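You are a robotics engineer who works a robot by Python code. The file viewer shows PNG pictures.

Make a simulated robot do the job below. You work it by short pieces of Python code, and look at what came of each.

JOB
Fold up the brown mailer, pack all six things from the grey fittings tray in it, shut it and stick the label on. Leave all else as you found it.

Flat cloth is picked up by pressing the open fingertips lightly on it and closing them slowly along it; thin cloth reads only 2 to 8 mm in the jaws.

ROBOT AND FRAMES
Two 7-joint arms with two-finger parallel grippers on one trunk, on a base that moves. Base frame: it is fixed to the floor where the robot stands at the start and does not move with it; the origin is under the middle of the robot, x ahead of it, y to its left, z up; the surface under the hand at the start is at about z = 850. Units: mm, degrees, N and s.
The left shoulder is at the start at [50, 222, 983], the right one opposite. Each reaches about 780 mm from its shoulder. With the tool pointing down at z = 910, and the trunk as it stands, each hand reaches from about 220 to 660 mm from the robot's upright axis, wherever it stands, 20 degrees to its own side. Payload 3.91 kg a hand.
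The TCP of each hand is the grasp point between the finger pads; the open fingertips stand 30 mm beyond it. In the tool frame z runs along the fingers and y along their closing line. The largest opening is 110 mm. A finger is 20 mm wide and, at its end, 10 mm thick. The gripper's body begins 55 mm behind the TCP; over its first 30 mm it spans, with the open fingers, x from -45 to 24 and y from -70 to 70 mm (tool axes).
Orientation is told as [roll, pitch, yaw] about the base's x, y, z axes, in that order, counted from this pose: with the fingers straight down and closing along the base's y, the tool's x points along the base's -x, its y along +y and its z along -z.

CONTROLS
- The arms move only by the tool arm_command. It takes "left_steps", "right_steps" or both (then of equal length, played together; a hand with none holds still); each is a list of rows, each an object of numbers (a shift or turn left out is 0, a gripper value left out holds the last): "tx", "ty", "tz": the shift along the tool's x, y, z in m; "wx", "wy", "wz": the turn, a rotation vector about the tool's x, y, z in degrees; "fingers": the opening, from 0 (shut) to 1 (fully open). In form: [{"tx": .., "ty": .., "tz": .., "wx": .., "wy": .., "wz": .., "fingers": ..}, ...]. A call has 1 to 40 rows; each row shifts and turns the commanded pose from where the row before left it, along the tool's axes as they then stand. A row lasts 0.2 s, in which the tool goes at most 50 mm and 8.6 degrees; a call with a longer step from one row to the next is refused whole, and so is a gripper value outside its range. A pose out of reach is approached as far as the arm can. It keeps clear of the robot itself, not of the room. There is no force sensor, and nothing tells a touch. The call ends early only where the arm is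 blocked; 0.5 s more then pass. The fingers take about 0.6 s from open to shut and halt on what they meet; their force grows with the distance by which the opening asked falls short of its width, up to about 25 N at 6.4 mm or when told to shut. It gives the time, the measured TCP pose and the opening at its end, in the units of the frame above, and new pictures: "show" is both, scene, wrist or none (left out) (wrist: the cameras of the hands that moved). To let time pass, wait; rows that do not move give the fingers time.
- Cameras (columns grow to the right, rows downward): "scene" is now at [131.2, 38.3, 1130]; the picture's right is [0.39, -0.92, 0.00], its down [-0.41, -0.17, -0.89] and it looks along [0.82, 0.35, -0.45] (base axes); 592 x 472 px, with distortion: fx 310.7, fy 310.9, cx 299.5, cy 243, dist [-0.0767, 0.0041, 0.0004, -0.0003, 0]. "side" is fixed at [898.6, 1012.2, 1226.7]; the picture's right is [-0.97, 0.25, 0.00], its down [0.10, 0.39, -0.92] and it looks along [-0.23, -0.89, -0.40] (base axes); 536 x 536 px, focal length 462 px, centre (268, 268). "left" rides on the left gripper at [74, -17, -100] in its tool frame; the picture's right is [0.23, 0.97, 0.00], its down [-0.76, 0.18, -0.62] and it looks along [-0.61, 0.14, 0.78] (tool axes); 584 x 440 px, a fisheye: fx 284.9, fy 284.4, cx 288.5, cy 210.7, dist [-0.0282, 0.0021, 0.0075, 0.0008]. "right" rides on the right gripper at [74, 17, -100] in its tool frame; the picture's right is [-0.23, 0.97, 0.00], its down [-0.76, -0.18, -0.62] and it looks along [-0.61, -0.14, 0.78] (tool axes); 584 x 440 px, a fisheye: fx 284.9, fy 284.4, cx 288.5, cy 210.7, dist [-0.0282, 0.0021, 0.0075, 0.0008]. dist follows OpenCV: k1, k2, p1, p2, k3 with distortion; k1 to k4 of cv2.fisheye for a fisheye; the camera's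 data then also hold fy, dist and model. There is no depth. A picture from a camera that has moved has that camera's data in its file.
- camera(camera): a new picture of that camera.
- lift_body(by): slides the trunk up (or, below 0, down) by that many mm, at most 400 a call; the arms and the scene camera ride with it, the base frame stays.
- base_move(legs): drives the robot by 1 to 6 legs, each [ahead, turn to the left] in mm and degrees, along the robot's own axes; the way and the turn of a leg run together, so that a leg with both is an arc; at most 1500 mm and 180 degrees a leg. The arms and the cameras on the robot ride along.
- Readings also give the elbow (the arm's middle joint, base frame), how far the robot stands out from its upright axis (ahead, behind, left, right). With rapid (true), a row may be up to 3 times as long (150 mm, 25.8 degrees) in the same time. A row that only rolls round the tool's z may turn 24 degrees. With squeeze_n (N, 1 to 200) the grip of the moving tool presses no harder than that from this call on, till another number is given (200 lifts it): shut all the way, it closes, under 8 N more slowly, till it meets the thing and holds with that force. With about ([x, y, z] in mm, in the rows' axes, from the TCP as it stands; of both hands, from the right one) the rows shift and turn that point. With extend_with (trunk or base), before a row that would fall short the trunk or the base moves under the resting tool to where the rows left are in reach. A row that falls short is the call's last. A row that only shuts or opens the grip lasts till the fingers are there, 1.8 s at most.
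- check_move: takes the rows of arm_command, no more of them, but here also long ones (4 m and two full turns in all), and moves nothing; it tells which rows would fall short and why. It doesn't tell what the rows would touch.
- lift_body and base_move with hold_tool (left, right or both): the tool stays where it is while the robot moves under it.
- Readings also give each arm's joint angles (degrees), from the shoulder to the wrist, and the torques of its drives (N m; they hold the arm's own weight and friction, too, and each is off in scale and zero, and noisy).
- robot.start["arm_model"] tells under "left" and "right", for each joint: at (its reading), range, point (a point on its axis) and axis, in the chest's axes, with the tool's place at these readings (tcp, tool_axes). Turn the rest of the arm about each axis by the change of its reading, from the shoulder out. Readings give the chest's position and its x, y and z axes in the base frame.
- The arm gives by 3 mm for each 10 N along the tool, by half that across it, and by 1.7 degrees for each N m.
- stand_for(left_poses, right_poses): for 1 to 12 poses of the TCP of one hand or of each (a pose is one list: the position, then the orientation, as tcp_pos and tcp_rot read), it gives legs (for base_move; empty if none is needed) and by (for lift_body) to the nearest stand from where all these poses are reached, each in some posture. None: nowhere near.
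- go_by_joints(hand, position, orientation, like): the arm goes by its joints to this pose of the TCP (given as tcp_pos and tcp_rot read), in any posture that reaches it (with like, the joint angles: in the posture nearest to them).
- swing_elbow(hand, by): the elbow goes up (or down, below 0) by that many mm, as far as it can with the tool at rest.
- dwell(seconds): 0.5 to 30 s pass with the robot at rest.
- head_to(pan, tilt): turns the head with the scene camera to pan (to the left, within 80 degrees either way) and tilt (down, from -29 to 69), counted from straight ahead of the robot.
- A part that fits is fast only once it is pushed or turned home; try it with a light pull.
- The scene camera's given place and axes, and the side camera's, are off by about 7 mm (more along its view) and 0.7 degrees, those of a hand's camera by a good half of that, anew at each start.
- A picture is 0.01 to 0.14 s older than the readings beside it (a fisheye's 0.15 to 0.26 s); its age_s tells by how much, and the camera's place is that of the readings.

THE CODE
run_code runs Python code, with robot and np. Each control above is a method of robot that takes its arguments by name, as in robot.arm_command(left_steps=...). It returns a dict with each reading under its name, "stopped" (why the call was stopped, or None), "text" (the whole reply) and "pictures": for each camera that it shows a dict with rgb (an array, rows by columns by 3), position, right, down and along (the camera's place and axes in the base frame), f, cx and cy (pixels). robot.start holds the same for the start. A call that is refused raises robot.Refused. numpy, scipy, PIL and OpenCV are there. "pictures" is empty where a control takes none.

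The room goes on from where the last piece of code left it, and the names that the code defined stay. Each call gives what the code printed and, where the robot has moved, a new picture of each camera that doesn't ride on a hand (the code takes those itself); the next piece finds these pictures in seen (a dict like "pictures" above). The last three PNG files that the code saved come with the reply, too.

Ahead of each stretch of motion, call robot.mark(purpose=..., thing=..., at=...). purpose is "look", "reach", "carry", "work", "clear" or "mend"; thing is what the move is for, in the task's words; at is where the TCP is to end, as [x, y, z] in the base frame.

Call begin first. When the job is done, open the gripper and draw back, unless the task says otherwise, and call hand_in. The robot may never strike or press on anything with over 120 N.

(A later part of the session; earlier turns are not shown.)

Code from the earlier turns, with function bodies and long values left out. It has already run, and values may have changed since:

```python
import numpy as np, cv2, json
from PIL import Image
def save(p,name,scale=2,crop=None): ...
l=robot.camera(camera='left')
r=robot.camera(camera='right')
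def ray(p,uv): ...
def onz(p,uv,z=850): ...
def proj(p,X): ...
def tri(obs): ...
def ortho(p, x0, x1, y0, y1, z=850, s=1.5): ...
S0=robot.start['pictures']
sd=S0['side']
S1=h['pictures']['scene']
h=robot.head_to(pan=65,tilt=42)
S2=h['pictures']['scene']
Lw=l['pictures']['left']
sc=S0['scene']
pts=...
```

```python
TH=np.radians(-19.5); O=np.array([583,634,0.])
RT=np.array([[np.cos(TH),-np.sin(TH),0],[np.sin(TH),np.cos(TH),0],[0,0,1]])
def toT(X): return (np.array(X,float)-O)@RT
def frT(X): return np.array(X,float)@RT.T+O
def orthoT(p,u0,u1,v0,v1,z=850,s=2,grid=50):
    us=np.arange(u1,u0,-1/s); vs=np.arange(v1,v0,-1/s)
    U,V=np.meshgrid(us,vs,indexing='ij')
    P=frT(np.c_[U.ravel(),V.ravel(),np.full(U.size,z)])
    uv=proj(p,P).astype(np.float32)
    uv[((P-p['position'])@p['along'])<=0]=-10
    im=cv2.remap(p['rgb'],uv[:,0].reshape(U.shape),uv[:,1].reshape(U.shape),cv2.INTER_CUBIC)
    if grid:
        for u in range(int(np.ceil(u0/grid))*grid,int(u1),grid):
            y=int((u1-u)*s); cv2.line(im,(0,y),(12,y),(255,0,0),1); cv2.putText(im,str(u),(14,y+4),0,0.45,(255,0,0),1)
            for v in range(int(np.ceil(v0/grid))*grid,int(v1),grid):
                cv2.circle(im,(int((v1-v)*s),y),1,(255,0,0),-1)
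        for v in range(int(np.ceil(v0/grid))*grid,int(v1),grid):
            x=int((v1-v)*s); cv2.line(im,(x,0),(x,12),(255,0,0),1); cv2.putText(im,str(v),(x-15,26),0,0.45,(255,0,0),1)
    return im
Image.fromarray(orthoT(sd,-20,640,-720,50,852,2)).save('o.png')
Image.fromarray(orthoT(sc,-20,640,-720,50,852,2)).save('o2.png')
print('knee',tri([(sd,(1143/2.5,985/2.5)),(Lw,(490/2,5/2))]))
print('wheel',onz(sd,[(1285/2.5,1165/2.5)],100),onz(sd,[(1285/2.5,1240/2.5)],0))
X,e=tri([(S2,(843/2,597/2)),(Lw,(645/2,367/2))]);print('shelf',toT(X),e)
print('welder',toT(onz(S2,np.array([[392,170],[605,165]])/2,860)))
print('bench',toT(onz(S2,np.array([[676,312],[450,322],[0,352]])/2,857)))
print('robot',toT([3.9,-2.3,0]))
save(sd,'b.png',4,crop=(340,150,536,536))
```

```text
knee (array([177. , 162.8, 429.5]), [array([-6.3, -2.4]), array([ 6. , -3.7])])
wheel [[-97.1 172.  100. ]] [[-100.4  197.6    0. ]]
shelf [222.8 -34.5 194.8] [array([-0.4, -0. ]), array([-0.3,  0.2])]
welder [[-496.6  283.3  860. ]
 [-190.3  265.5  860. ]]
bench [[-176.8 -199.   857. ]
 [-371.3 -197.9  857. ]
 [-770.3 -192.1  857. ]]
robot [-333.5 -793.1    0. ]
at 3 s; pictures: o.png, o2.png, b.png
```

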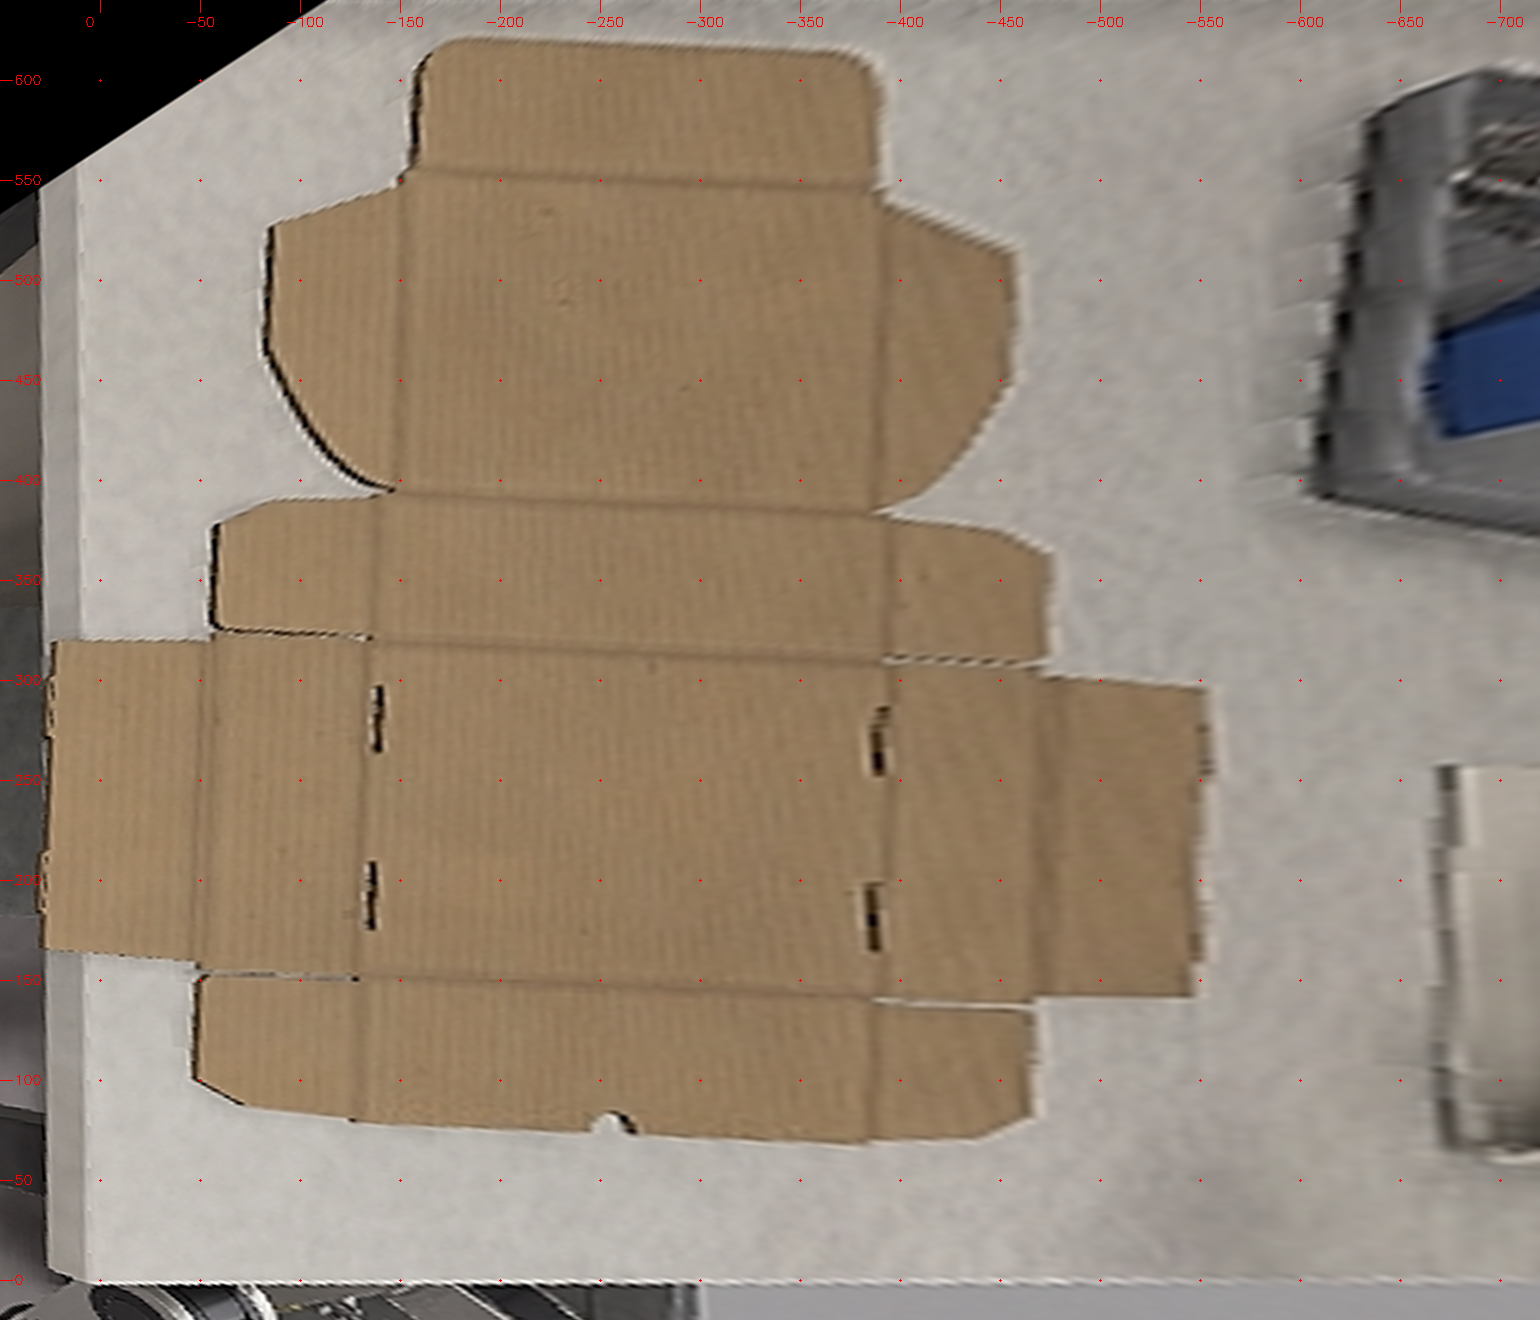

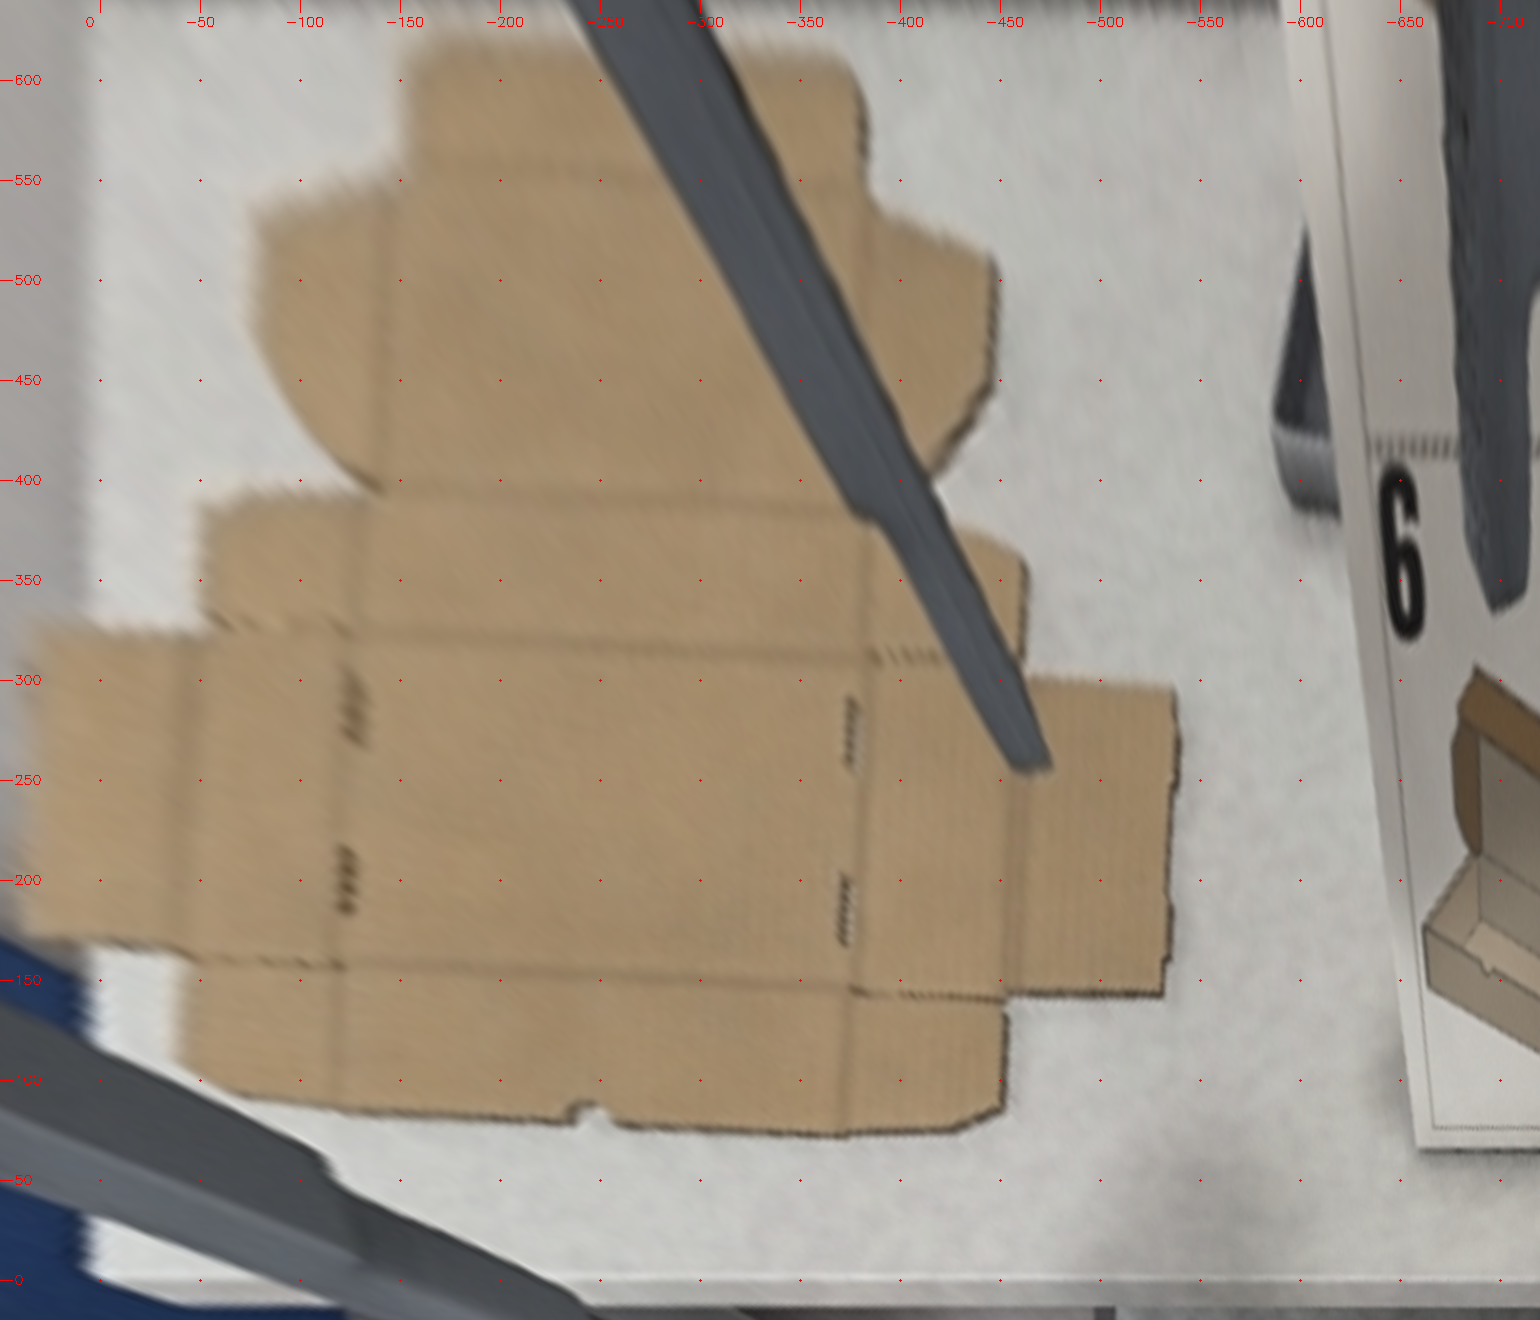

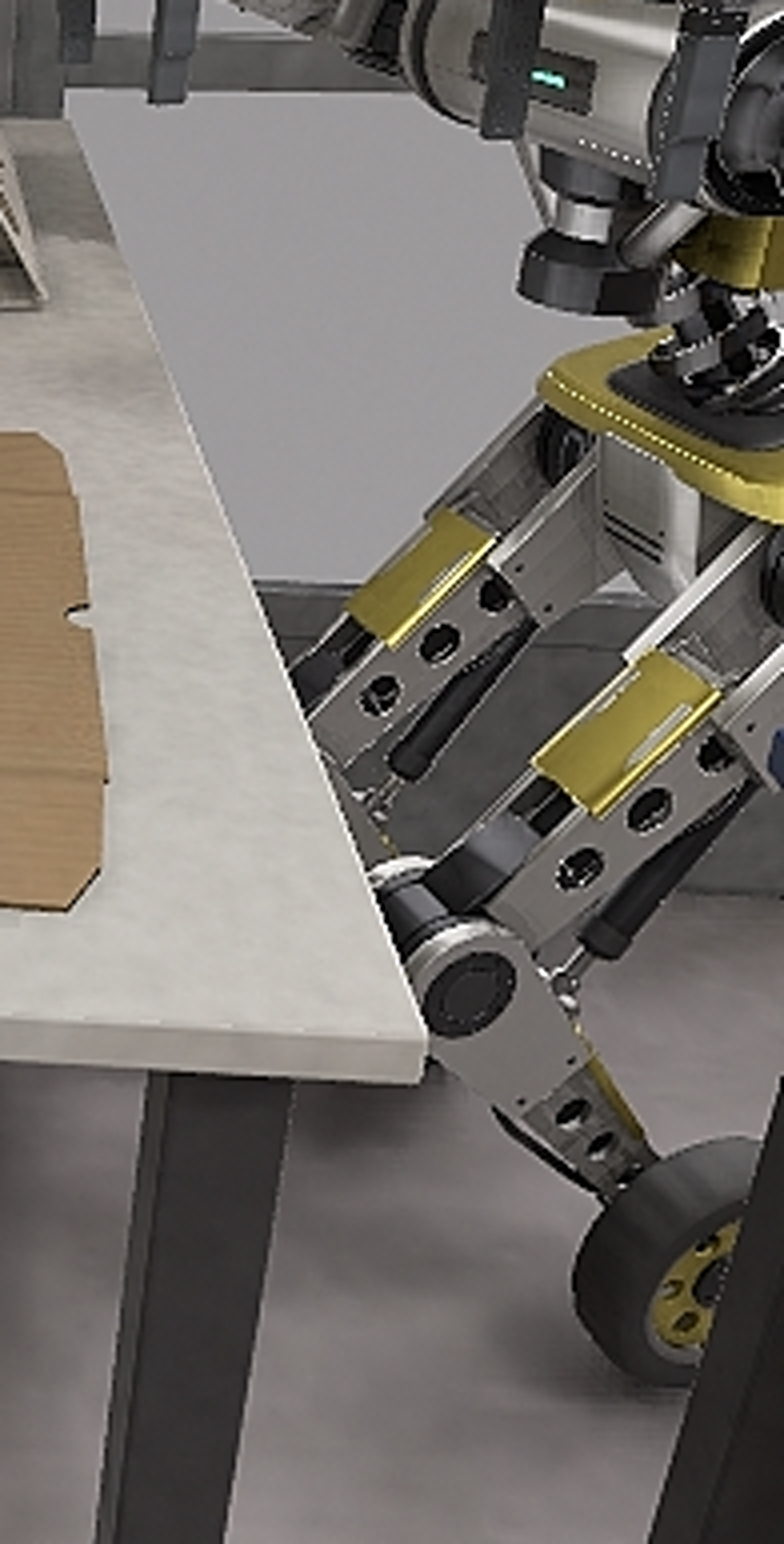

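```python
robot.mark(purpose='reach',thing='brown mailer',at=[291,278,1251])
r1=robot.lift_body(by=220); print(r1['text'])
h=robot.head_to(pan=-18,tilt=35)
S3=h['pictures']['scene']; save(S3,'sc.png',2.5)
```

```text
clock: 6.8
left_tcp_pos: [292.3, 278.8, 1251.6]
left_tcp_rot: [-0.2, 0.0, 0.0]
left_grip_width: 109.9
left_joint angles: [-3.4, 124.6, 37.7, 116.0, -44.0, 99.3, -137.0]
left_joint torques: [5.74, 9.75, 4.0, -3.14, 0.11, 0.08, -0.04]
left_elbow: [76.2, 458.3, 1380.4]
right_tcp_pos: [402.7, 15.9, 1245.2]
right_tcp_rot: [0.0, 0.0, 0.0]
right_grip_width: 110.0
right_joint angles: [109.2, 5.4, -69.6, 76.3, -75.0, 115.2, -102.2]
right_joint torques: [13.31, 1.54, 5.63, -1.14, 0.16, -0.06, 0.05]
right_elbow: [328.9, -230.4, 1306.1]
trunk travel left (down, up): [-445.0, 37.0]
robot x, y, heading: [3.9, -2.3, -0.2]
stands out: [448.0, 293.0, 535.0, 299.0]
chest position: [0.4, -0.1, 1203.5]
chest axes: [[1.0, 0.0, 0.0], [0.0, 1.0, 0.0], [0.0, 0.0, 1.0]]
head pan, tilt: [65.0, 42.1]
at 9 s; pictures: scene, side, sc.png
```

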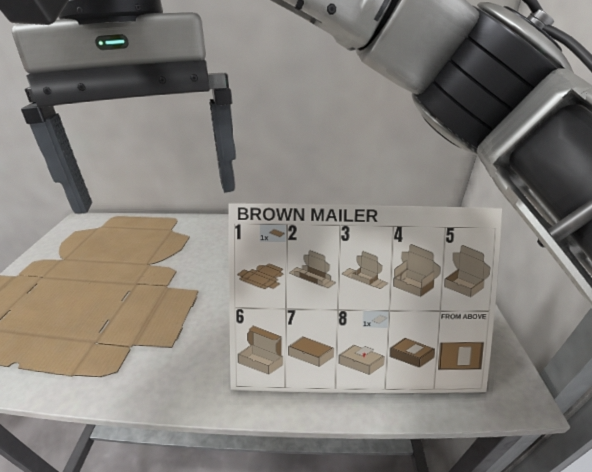

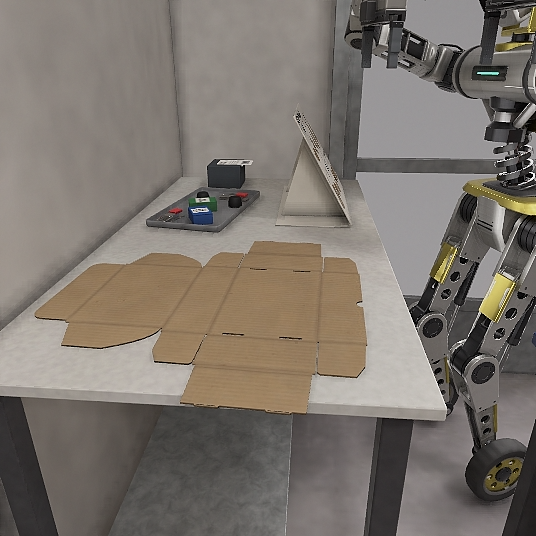

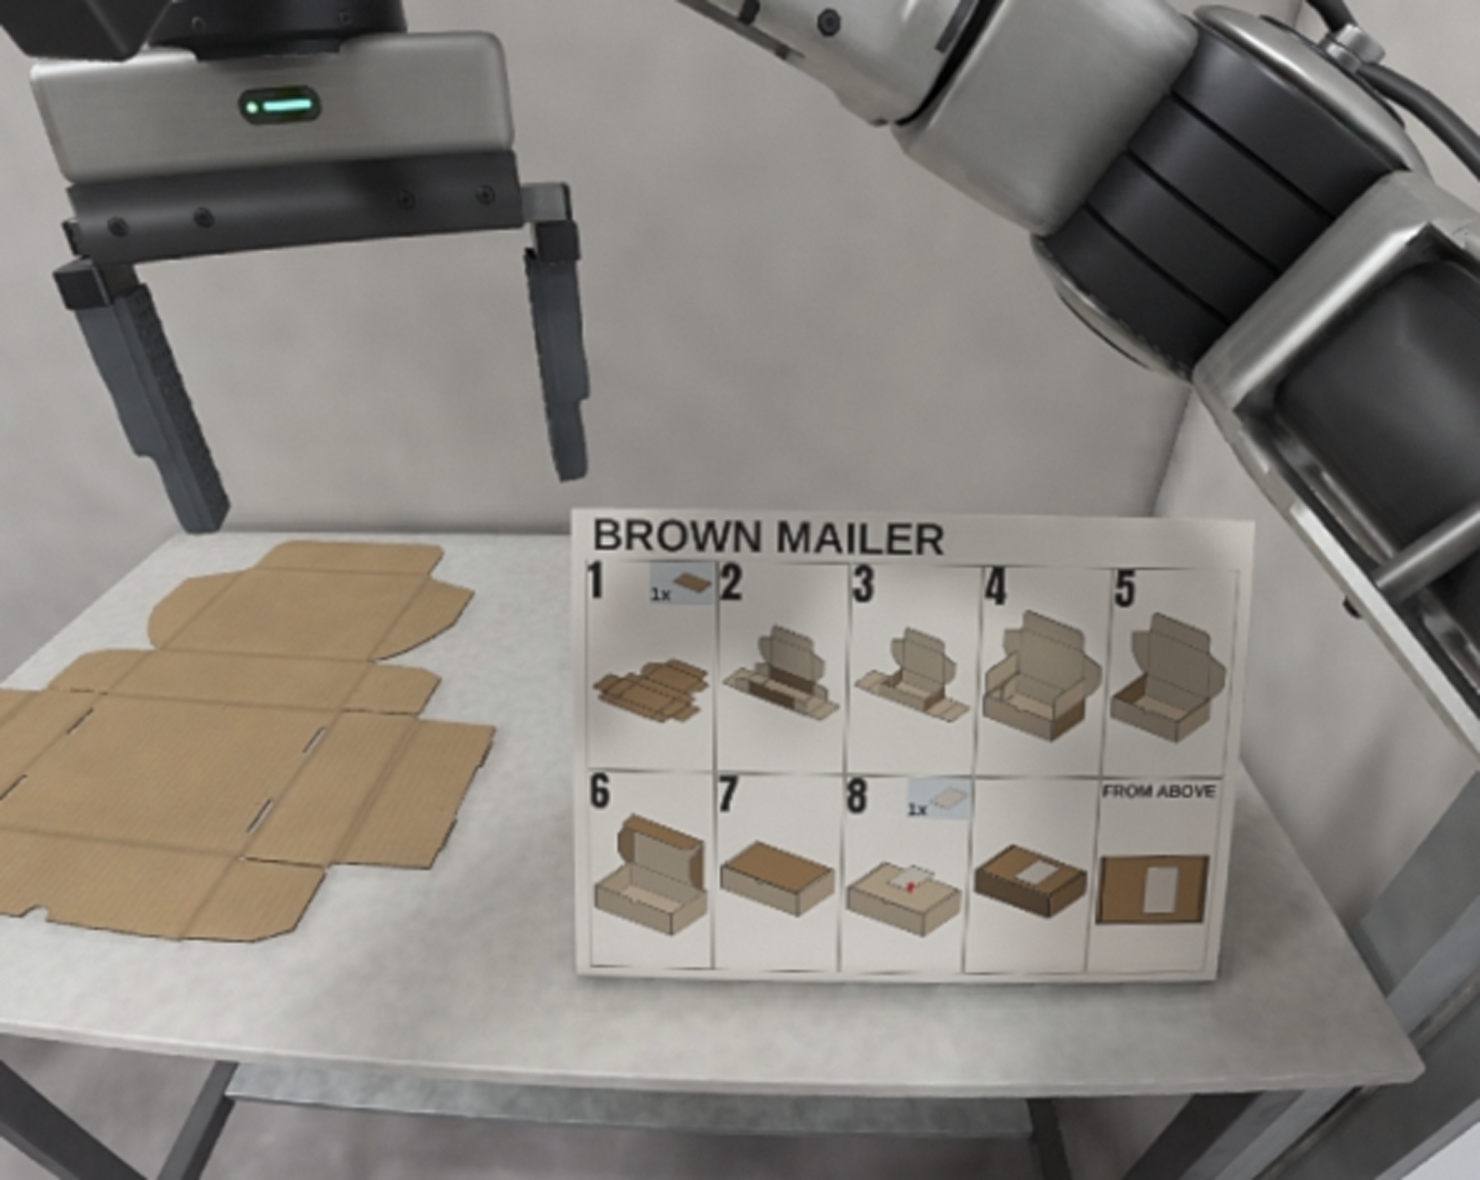

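```python
sd2=seen['side']
def avgpic(cam,n=6):
    ps=[robot.camera(camera=cam)['pictures'][cam] for i in range(n)]
    p=dict(ps[-1]); p['rgb']=np.mean([q['rgb'].astype(np.float32) for q in ps],0).round().astype(np.uint8); return p
S3=avgpic('scene'); sd2=avgpic('side')
save(S3,'card.png',12,crop=(380,305,495,395))
save(sd2,'b.png',10,crop=(140,150,270,240))
save(S3,'c.png',7,crop=(225,220,500,310))
# card corners
for n,a,b in [('TL',(573,508),(735,290)),('BL',(577,974),(878,563))]:
    X,e=tri([(S3,np.array(a)/2.5),(sd,np.array(b)/2.5)]);print(n,toT(X),e)
X,e=tri([(S3,np.array((1254,521))/2.5),(sd,np.array((747,258))/2.5)]);print('TR',toT(X),e)
print(toT(onz(S3,np.array([[577,980],[1216,982],[1422,1068]])/2.5)))
print('tray',toT(onz(sd,np.array([[366,556],[545,570],[650,480],[505,469]])/2.5,862)))
print('disp',toT(onz(sd,np.array([[520,467],[604,470]])/2.5,850)))
```

```text
TL [ 211.4 -658.2 1119.7] [array([ 0.1, -2.1]), array([0.6, 1.3])]
BL [  61.2 -658.3  860.9] [array([ 0.5, -1.7]), array([0.9, 0.5])]
TR [  212.7 -1075.6  1118.8] [array([ 0.3, -2.3]), array([0.5, 1.1])]
[[   60.1  -656.1   850. ]
 [   63.6 -1079.9   850. ]
 [    0.8 -1190.7   850. ]]
tray [[  583.3  -634.4   862. ]
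 [  392.5  -606.8   862. ]
 [  327.3  -971.7   862. ]
 [  523.8 -1012.4   862. ]]
disp [[  517.4 -1074.    850. ]
 [  400.4 -1067.5   850. ]]
at 9 s; pictures: card.png, b.png, c.png
```

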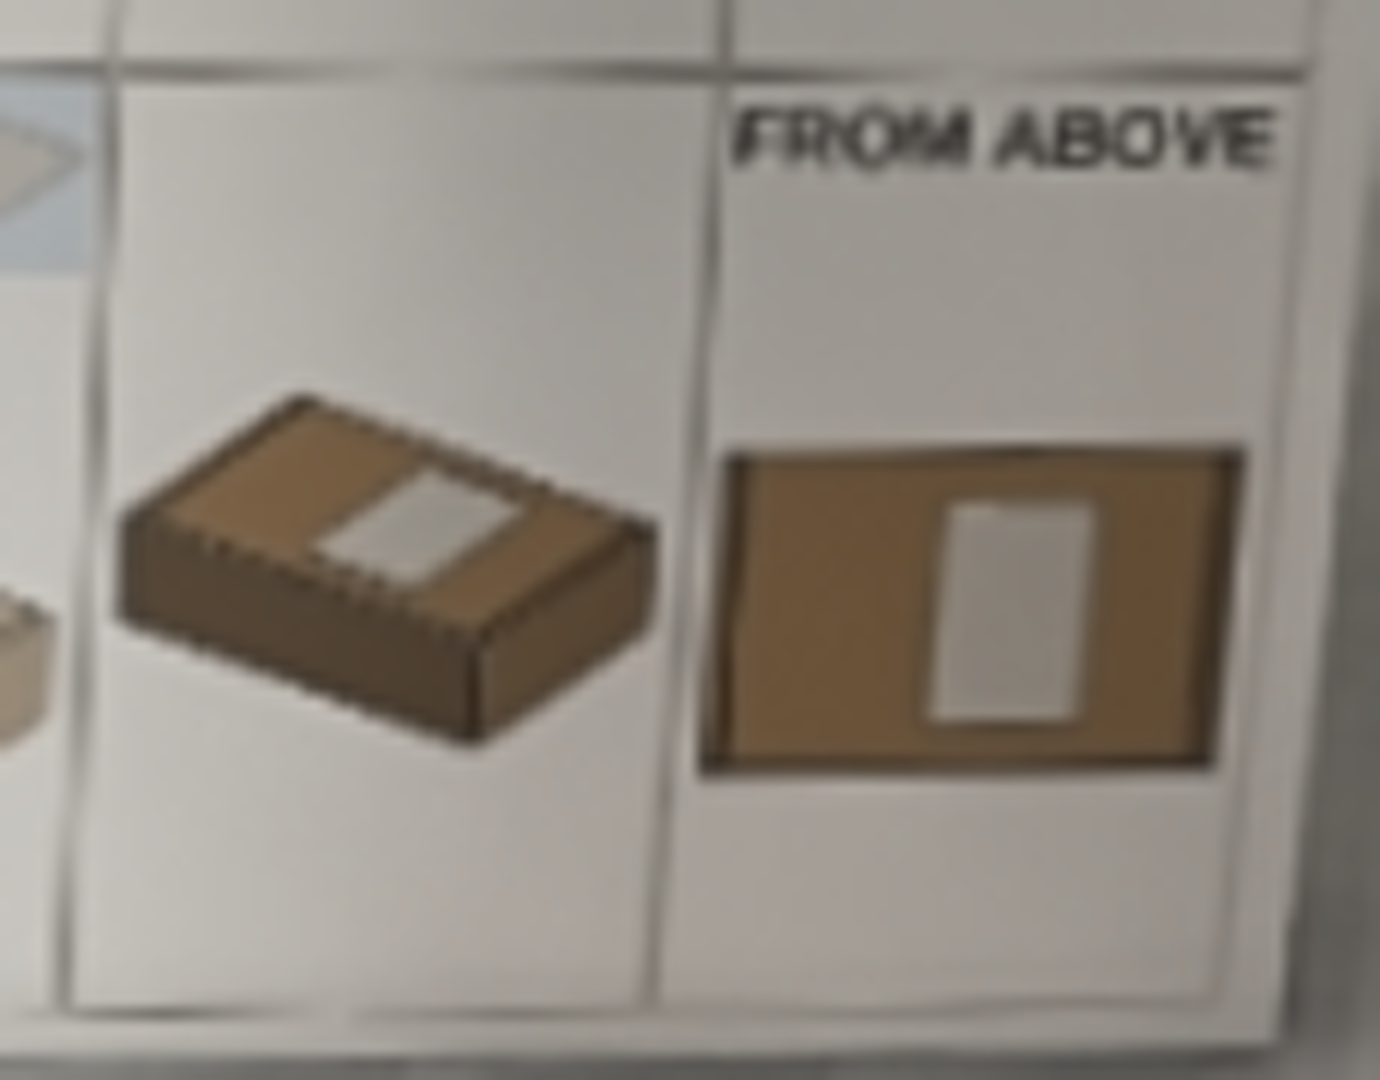

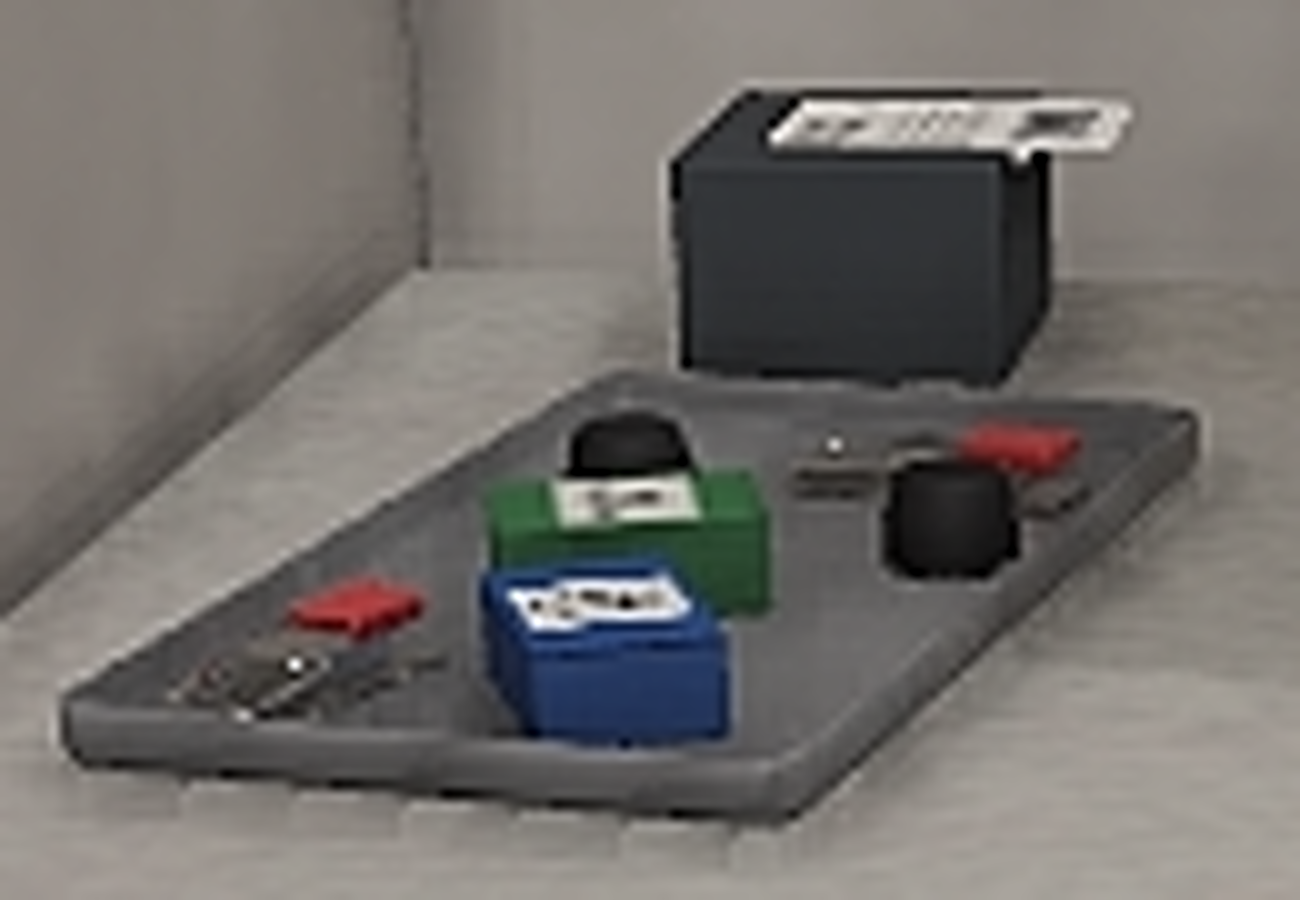

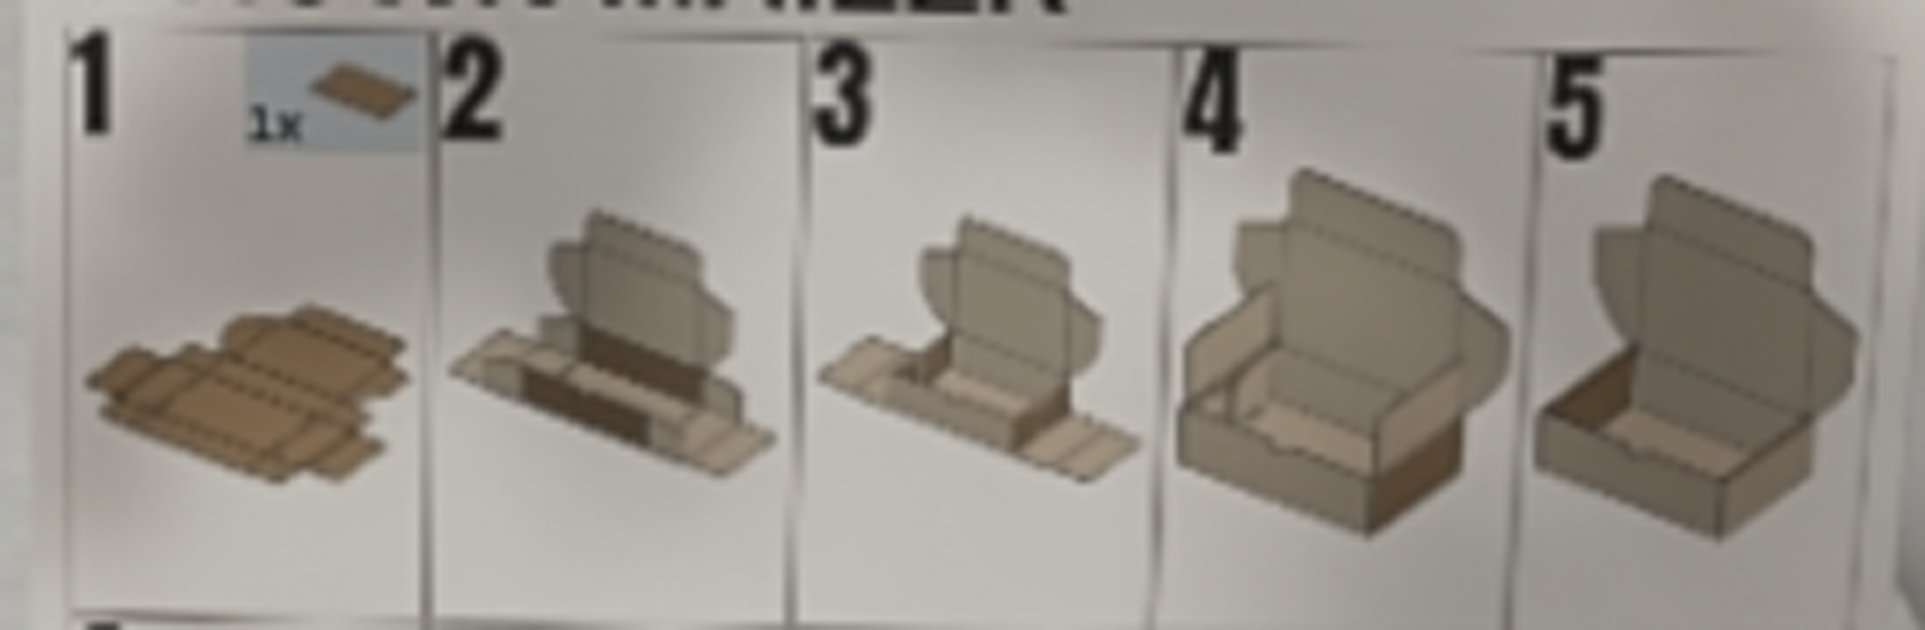

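```python
def ony(p,uv,y):
    r=ray(p,uv); o=np.array(p['position']); return o+r*((y-o[1])/r[:,1])[:,None]
print('knee',ony(sd2,[(481,369),(465,365)],175))
print('wheel',ony(sd2,[(505,472),(466,470),(505,500)],200))
print('thigh',ony(sd2,[(481,315),(503,272),(520,225)],140))
print('hip plate corner',ony(sd2,[(464,188)],-190))
print('lidar',ony(sd2,[(485,130),(470,75)],0))
print('old wheel',ony(sd,[(514,466)],200),ony(sd,[(457,394)],175))
print('bench leg',toT(tri([(S2,(628/2,400/2)),(S0['scene'],(70,345))])[0]))
lw=robot.camera(camera='left')['pictures']['left']; save(lw,'l.png')
rw=robot.camera(camera='right')['pictures']['right']; save(rw,'r.png')
def sim(legs,st):
    u,v,h=st; out=[(u,v,h)]
    for d,t in legs:
        for i in range(40):
            hm=np.radians(h+t/80); u+=d/40*np.cos(hm); v+=d/40*np.sin(hm); h+=t/40; out.append((u,v,h))
    return np.array(out)
from scipy.optimize import least_squares
st=(-333.5,-793.1,19.3)
f=lambda x:sim([[0,x[0]],[x[1],0],[160,0-19.3-x[0]]],st)[-1,:2]-[-195,-458]
x=least_squares(f,[60,250]).x; print(x)
legs=[[0,x[0]],[x[1],0],[160,-19.3-x[0]]]
P=sim(legs,st)
outline=np.array([[150,190],[150,-190],[110,215],[-130,215],[110,-215],[-130,-215],[150,0],[0,215]])
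best=1e9
for u,v,h in P:
    c,s=np.cos(np.radians(h)),np.sin(np.radians(h))
    W=outline@np.array([[c,s],[-s,c]])+[u,v]
    d=np.hypot(np.maximum(W[:,0]+177,0),np.maximum(-199-W[:,1],0)).min(); best=min(best,d)
print(best,P[-1])
```

```text
knee [[107.6 175.  498.7]
 [160.1 175.  520.5]]
wheel [[-36.5 200.  120.7]
 [105.6 200.  166.6]
 [-66.7 200.   -4.6]]
thigh [[111.6 140.  642.1]
 [ 73.2 140.  758.9]
 [ 54.4 140.  879.9]]
hip plate corner [[ -26.7 -190.   886.7]]
lidar [[  88.     0.  1083.7]
 [ 155.7    0.  1209.3]]
old wheel [[-63.9 200.  137.5]] [[166.6 175.  429.1]]
bench leg [-216.4 -199.6  768.4]
[ 63.8 239.8]
25.908483629438336 [-195. -458.    0.]
at 9 s; pictures: l.png, r.png
```

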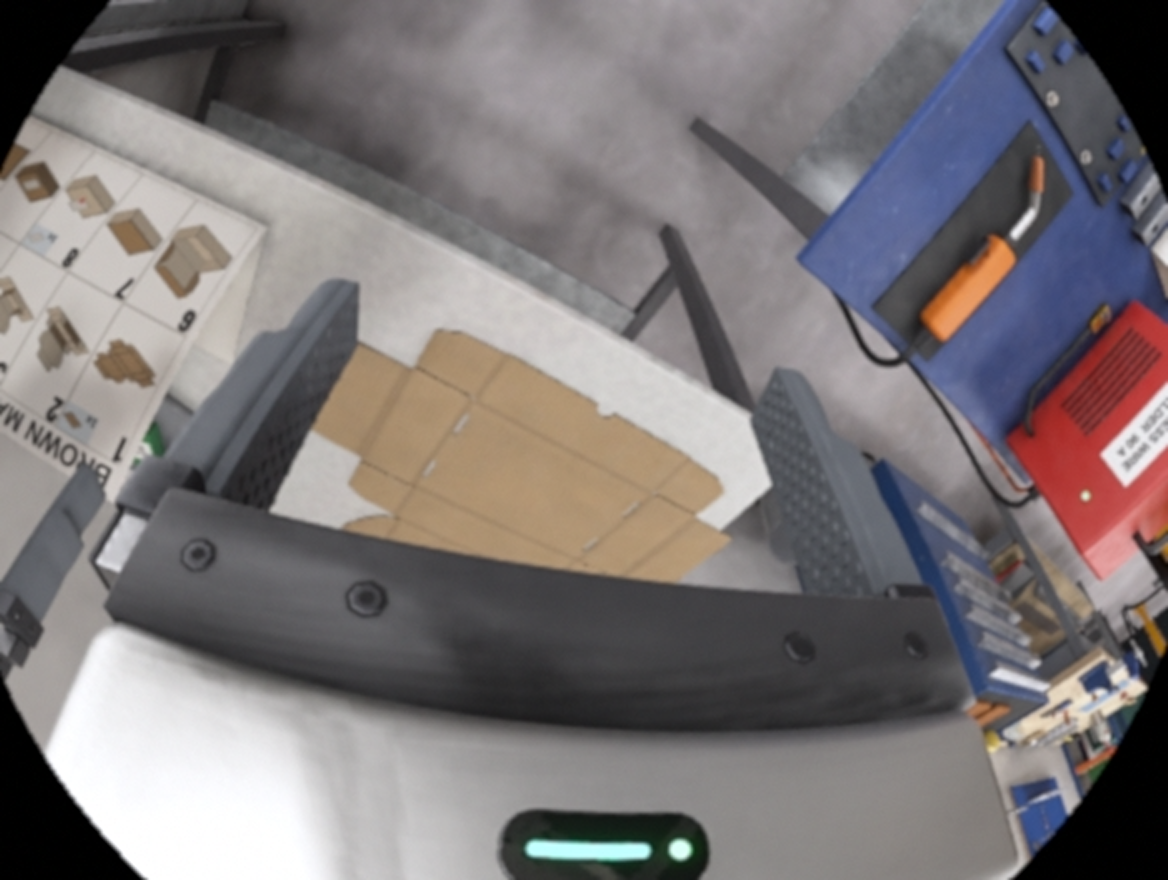

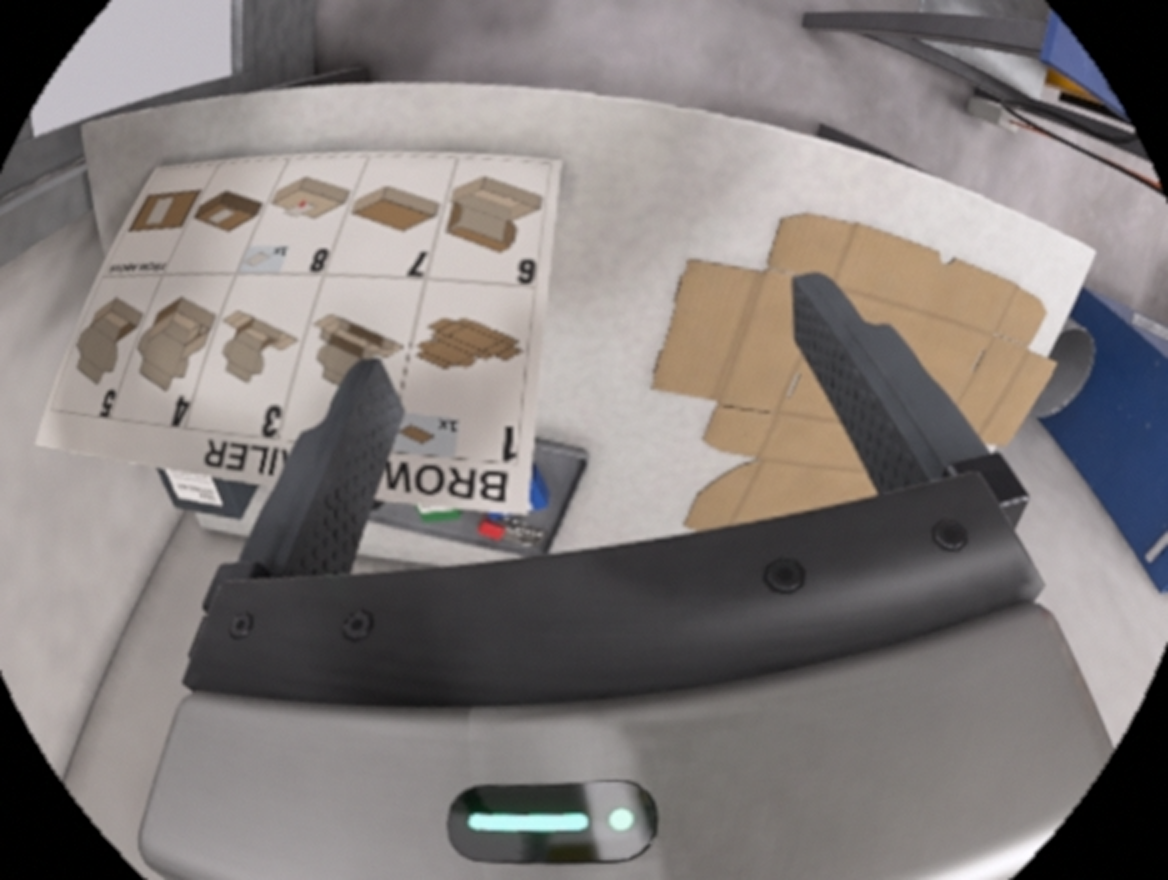

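```python
f=lambda x:sim([[0,x[0]],[x[1],0],[160,0-19.3-x[0]]],st)[-1,:2]-[-200,-470]
x=least_squares(f,[60,250]).x
legs=[[0,round(x[0],1)],[round(x[1]),0],[160,round(-19.3-x[0],1)]]; print(legs)
robot.mark(purpose='reach',thing='brown mailer',at=frT([200,-450,1245]).tolist())
r1=robot.base_move(legs=legs); print(r1['text'])
print(toT(r1['robot x, y, heading'][:2]+[0]) if isinstance(r1['robot x, y, heading'],list) else toT([*r1['robot x, y, heading'][:2],0]))
h=robot.head_to(pan=22,tilt=52)
S4=avgpic('scene'); save(S4,'sc.png',2.5)
```

```text
[[0, np.float64(64.5)], [227, 0], [160, np.float64(-83.8)]]
clock: 17.0
left_tcp_pos: [597.2, 434.2, 1252.2]
left_tcp_rot: [0.1, 0.0, -18.7]
left_grip_width: 109.9
left_joint angles: [-3.4, 124.7, 37.7, 116.0, -44.0, 99.3, -137.0]
left_joint torques: [5.58, 8.3, 3.74, -2.8, 0.01, 0.0, -0.02]
left_elbow: [450.2, 673.4, 1379.1]
right_tcp_pos: [618.6, 149.1, 1245.2]
right_tcp_rot: [0.0, -0.1, -18.6]
right_grip_width: 110.0
right_joint angles: [109.3, 5.4, -69.6, 76.2, -75.0, 115.3, -102.3]
right_joint torques: [13.21, 1.6, 5.19, -0.88, 0.06, -0.1, 0.09]
right_elbow: [469.5, -63.8, 1308.1]
trunk travel left (down, up): [-445.0, 37.0]
robot x, y, heading: [231.5, 260.7, -18.5]
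stands out: [448.0, 293.0, 534.0, 299.0]
chest position: [231.3, 261.9, 1201.6]
chest axes: [[0.948, -0.3184, 0.0004], [0.3184, 0.948, -0.0001], [-0.0003, 0.0002, 1.0]]
head pan, tilt: [-17.9, 34.9]
[-206.7 -469.2    0. ]
at 18 s; pictures: scene, side, sc.png
```

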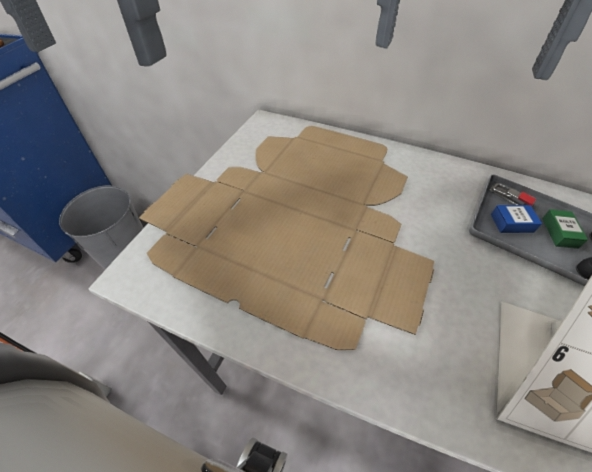

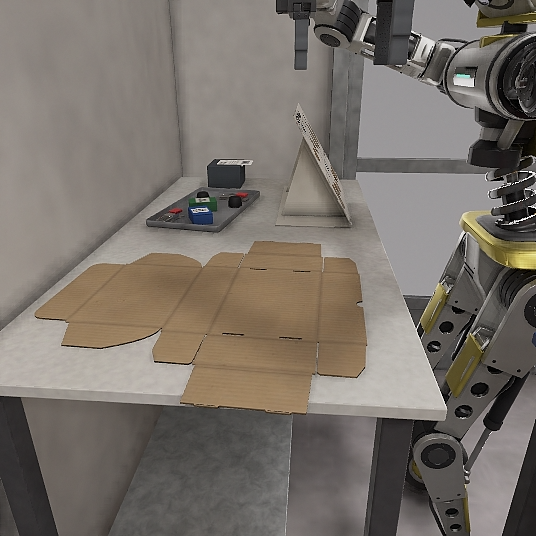

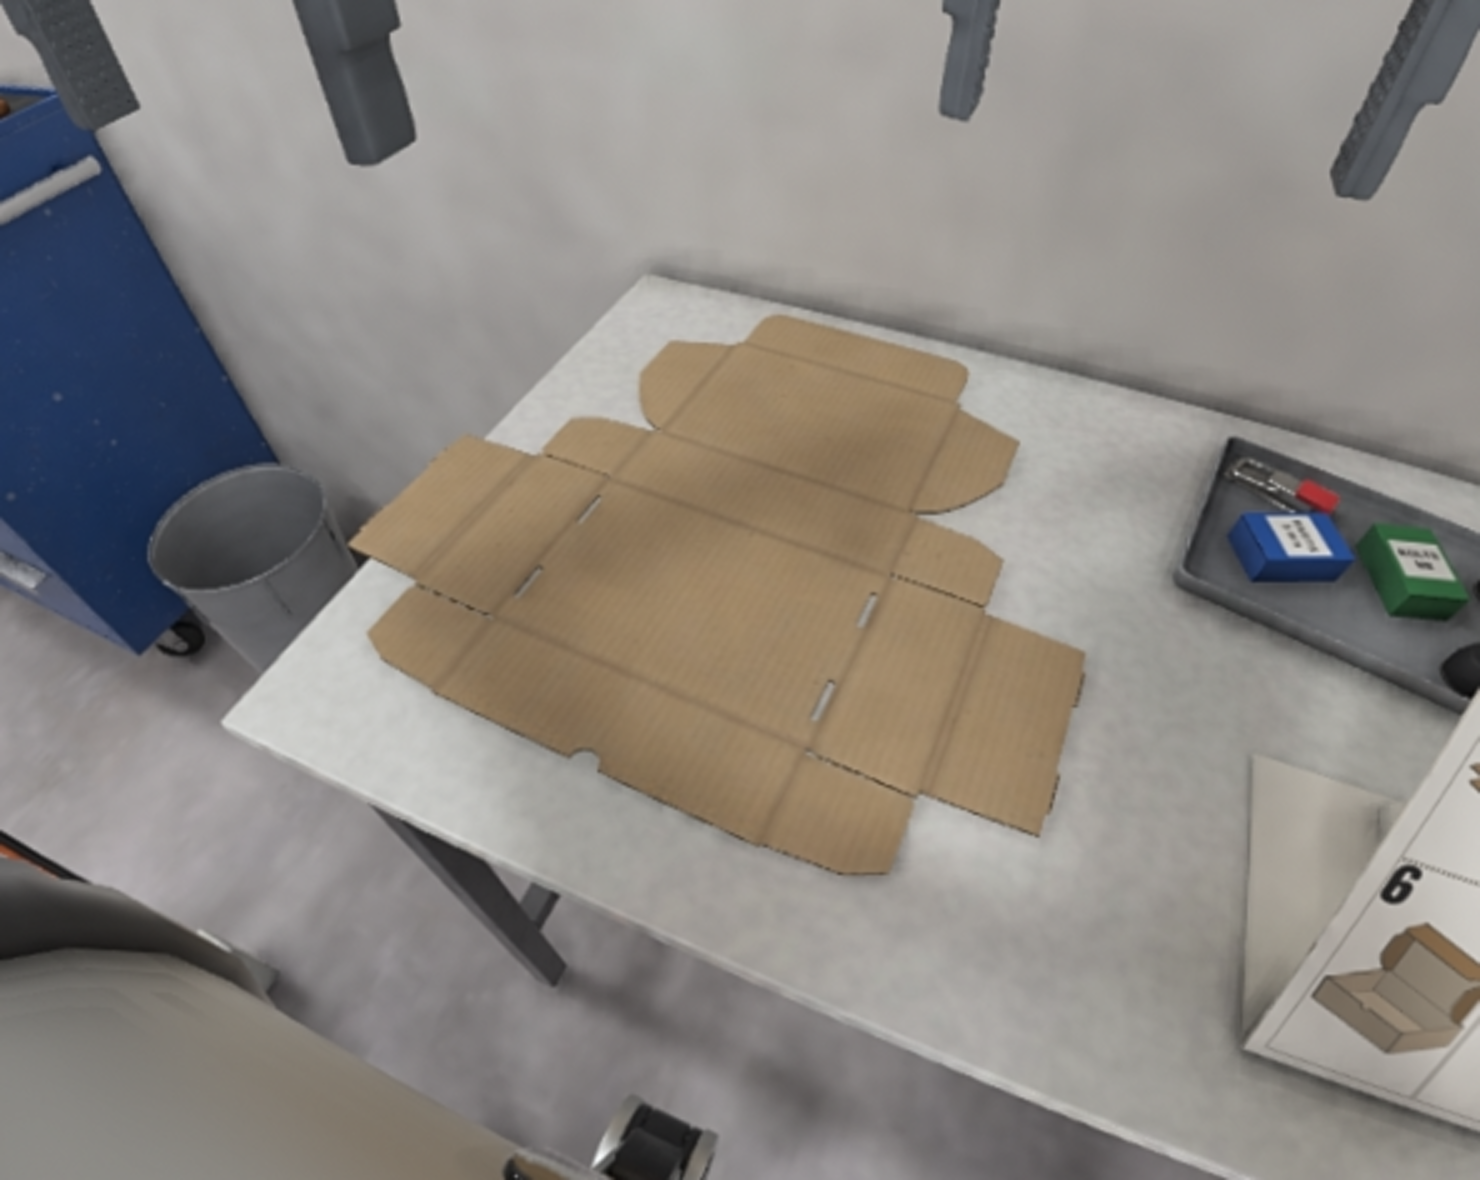

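```python
L4=avgpic('left');R4=avgpic('right'); sd4=avgpic('side')
save(L4,'l.png',2.5);save(R4,'r.png',2.5)
Image.fromarray(orthoT(S4,-20,640,-720,50,852,2)).save('o2.png')
print({k:v for k,v in r1.items() if k in('left_tcp_pos','left_tcp_rot')})
np.set_printoptions(precision=4)
print(L4['position'],L4['right'],L4['along'])
np.set_printoptions(precision=1)
```

```text
{'left_tcp_pos': [597.2, 434.2, 1252.2], 'left_tcp_rot': [0.1, 0.0, -18.7]}
[ 522.7  438.6 1352.2] [ 0.0958  0.9954 -0.0017] [ 0.6194 -0.061  -0.7827]
at 18 s; pictures: l.png, r.png, o2.png
```

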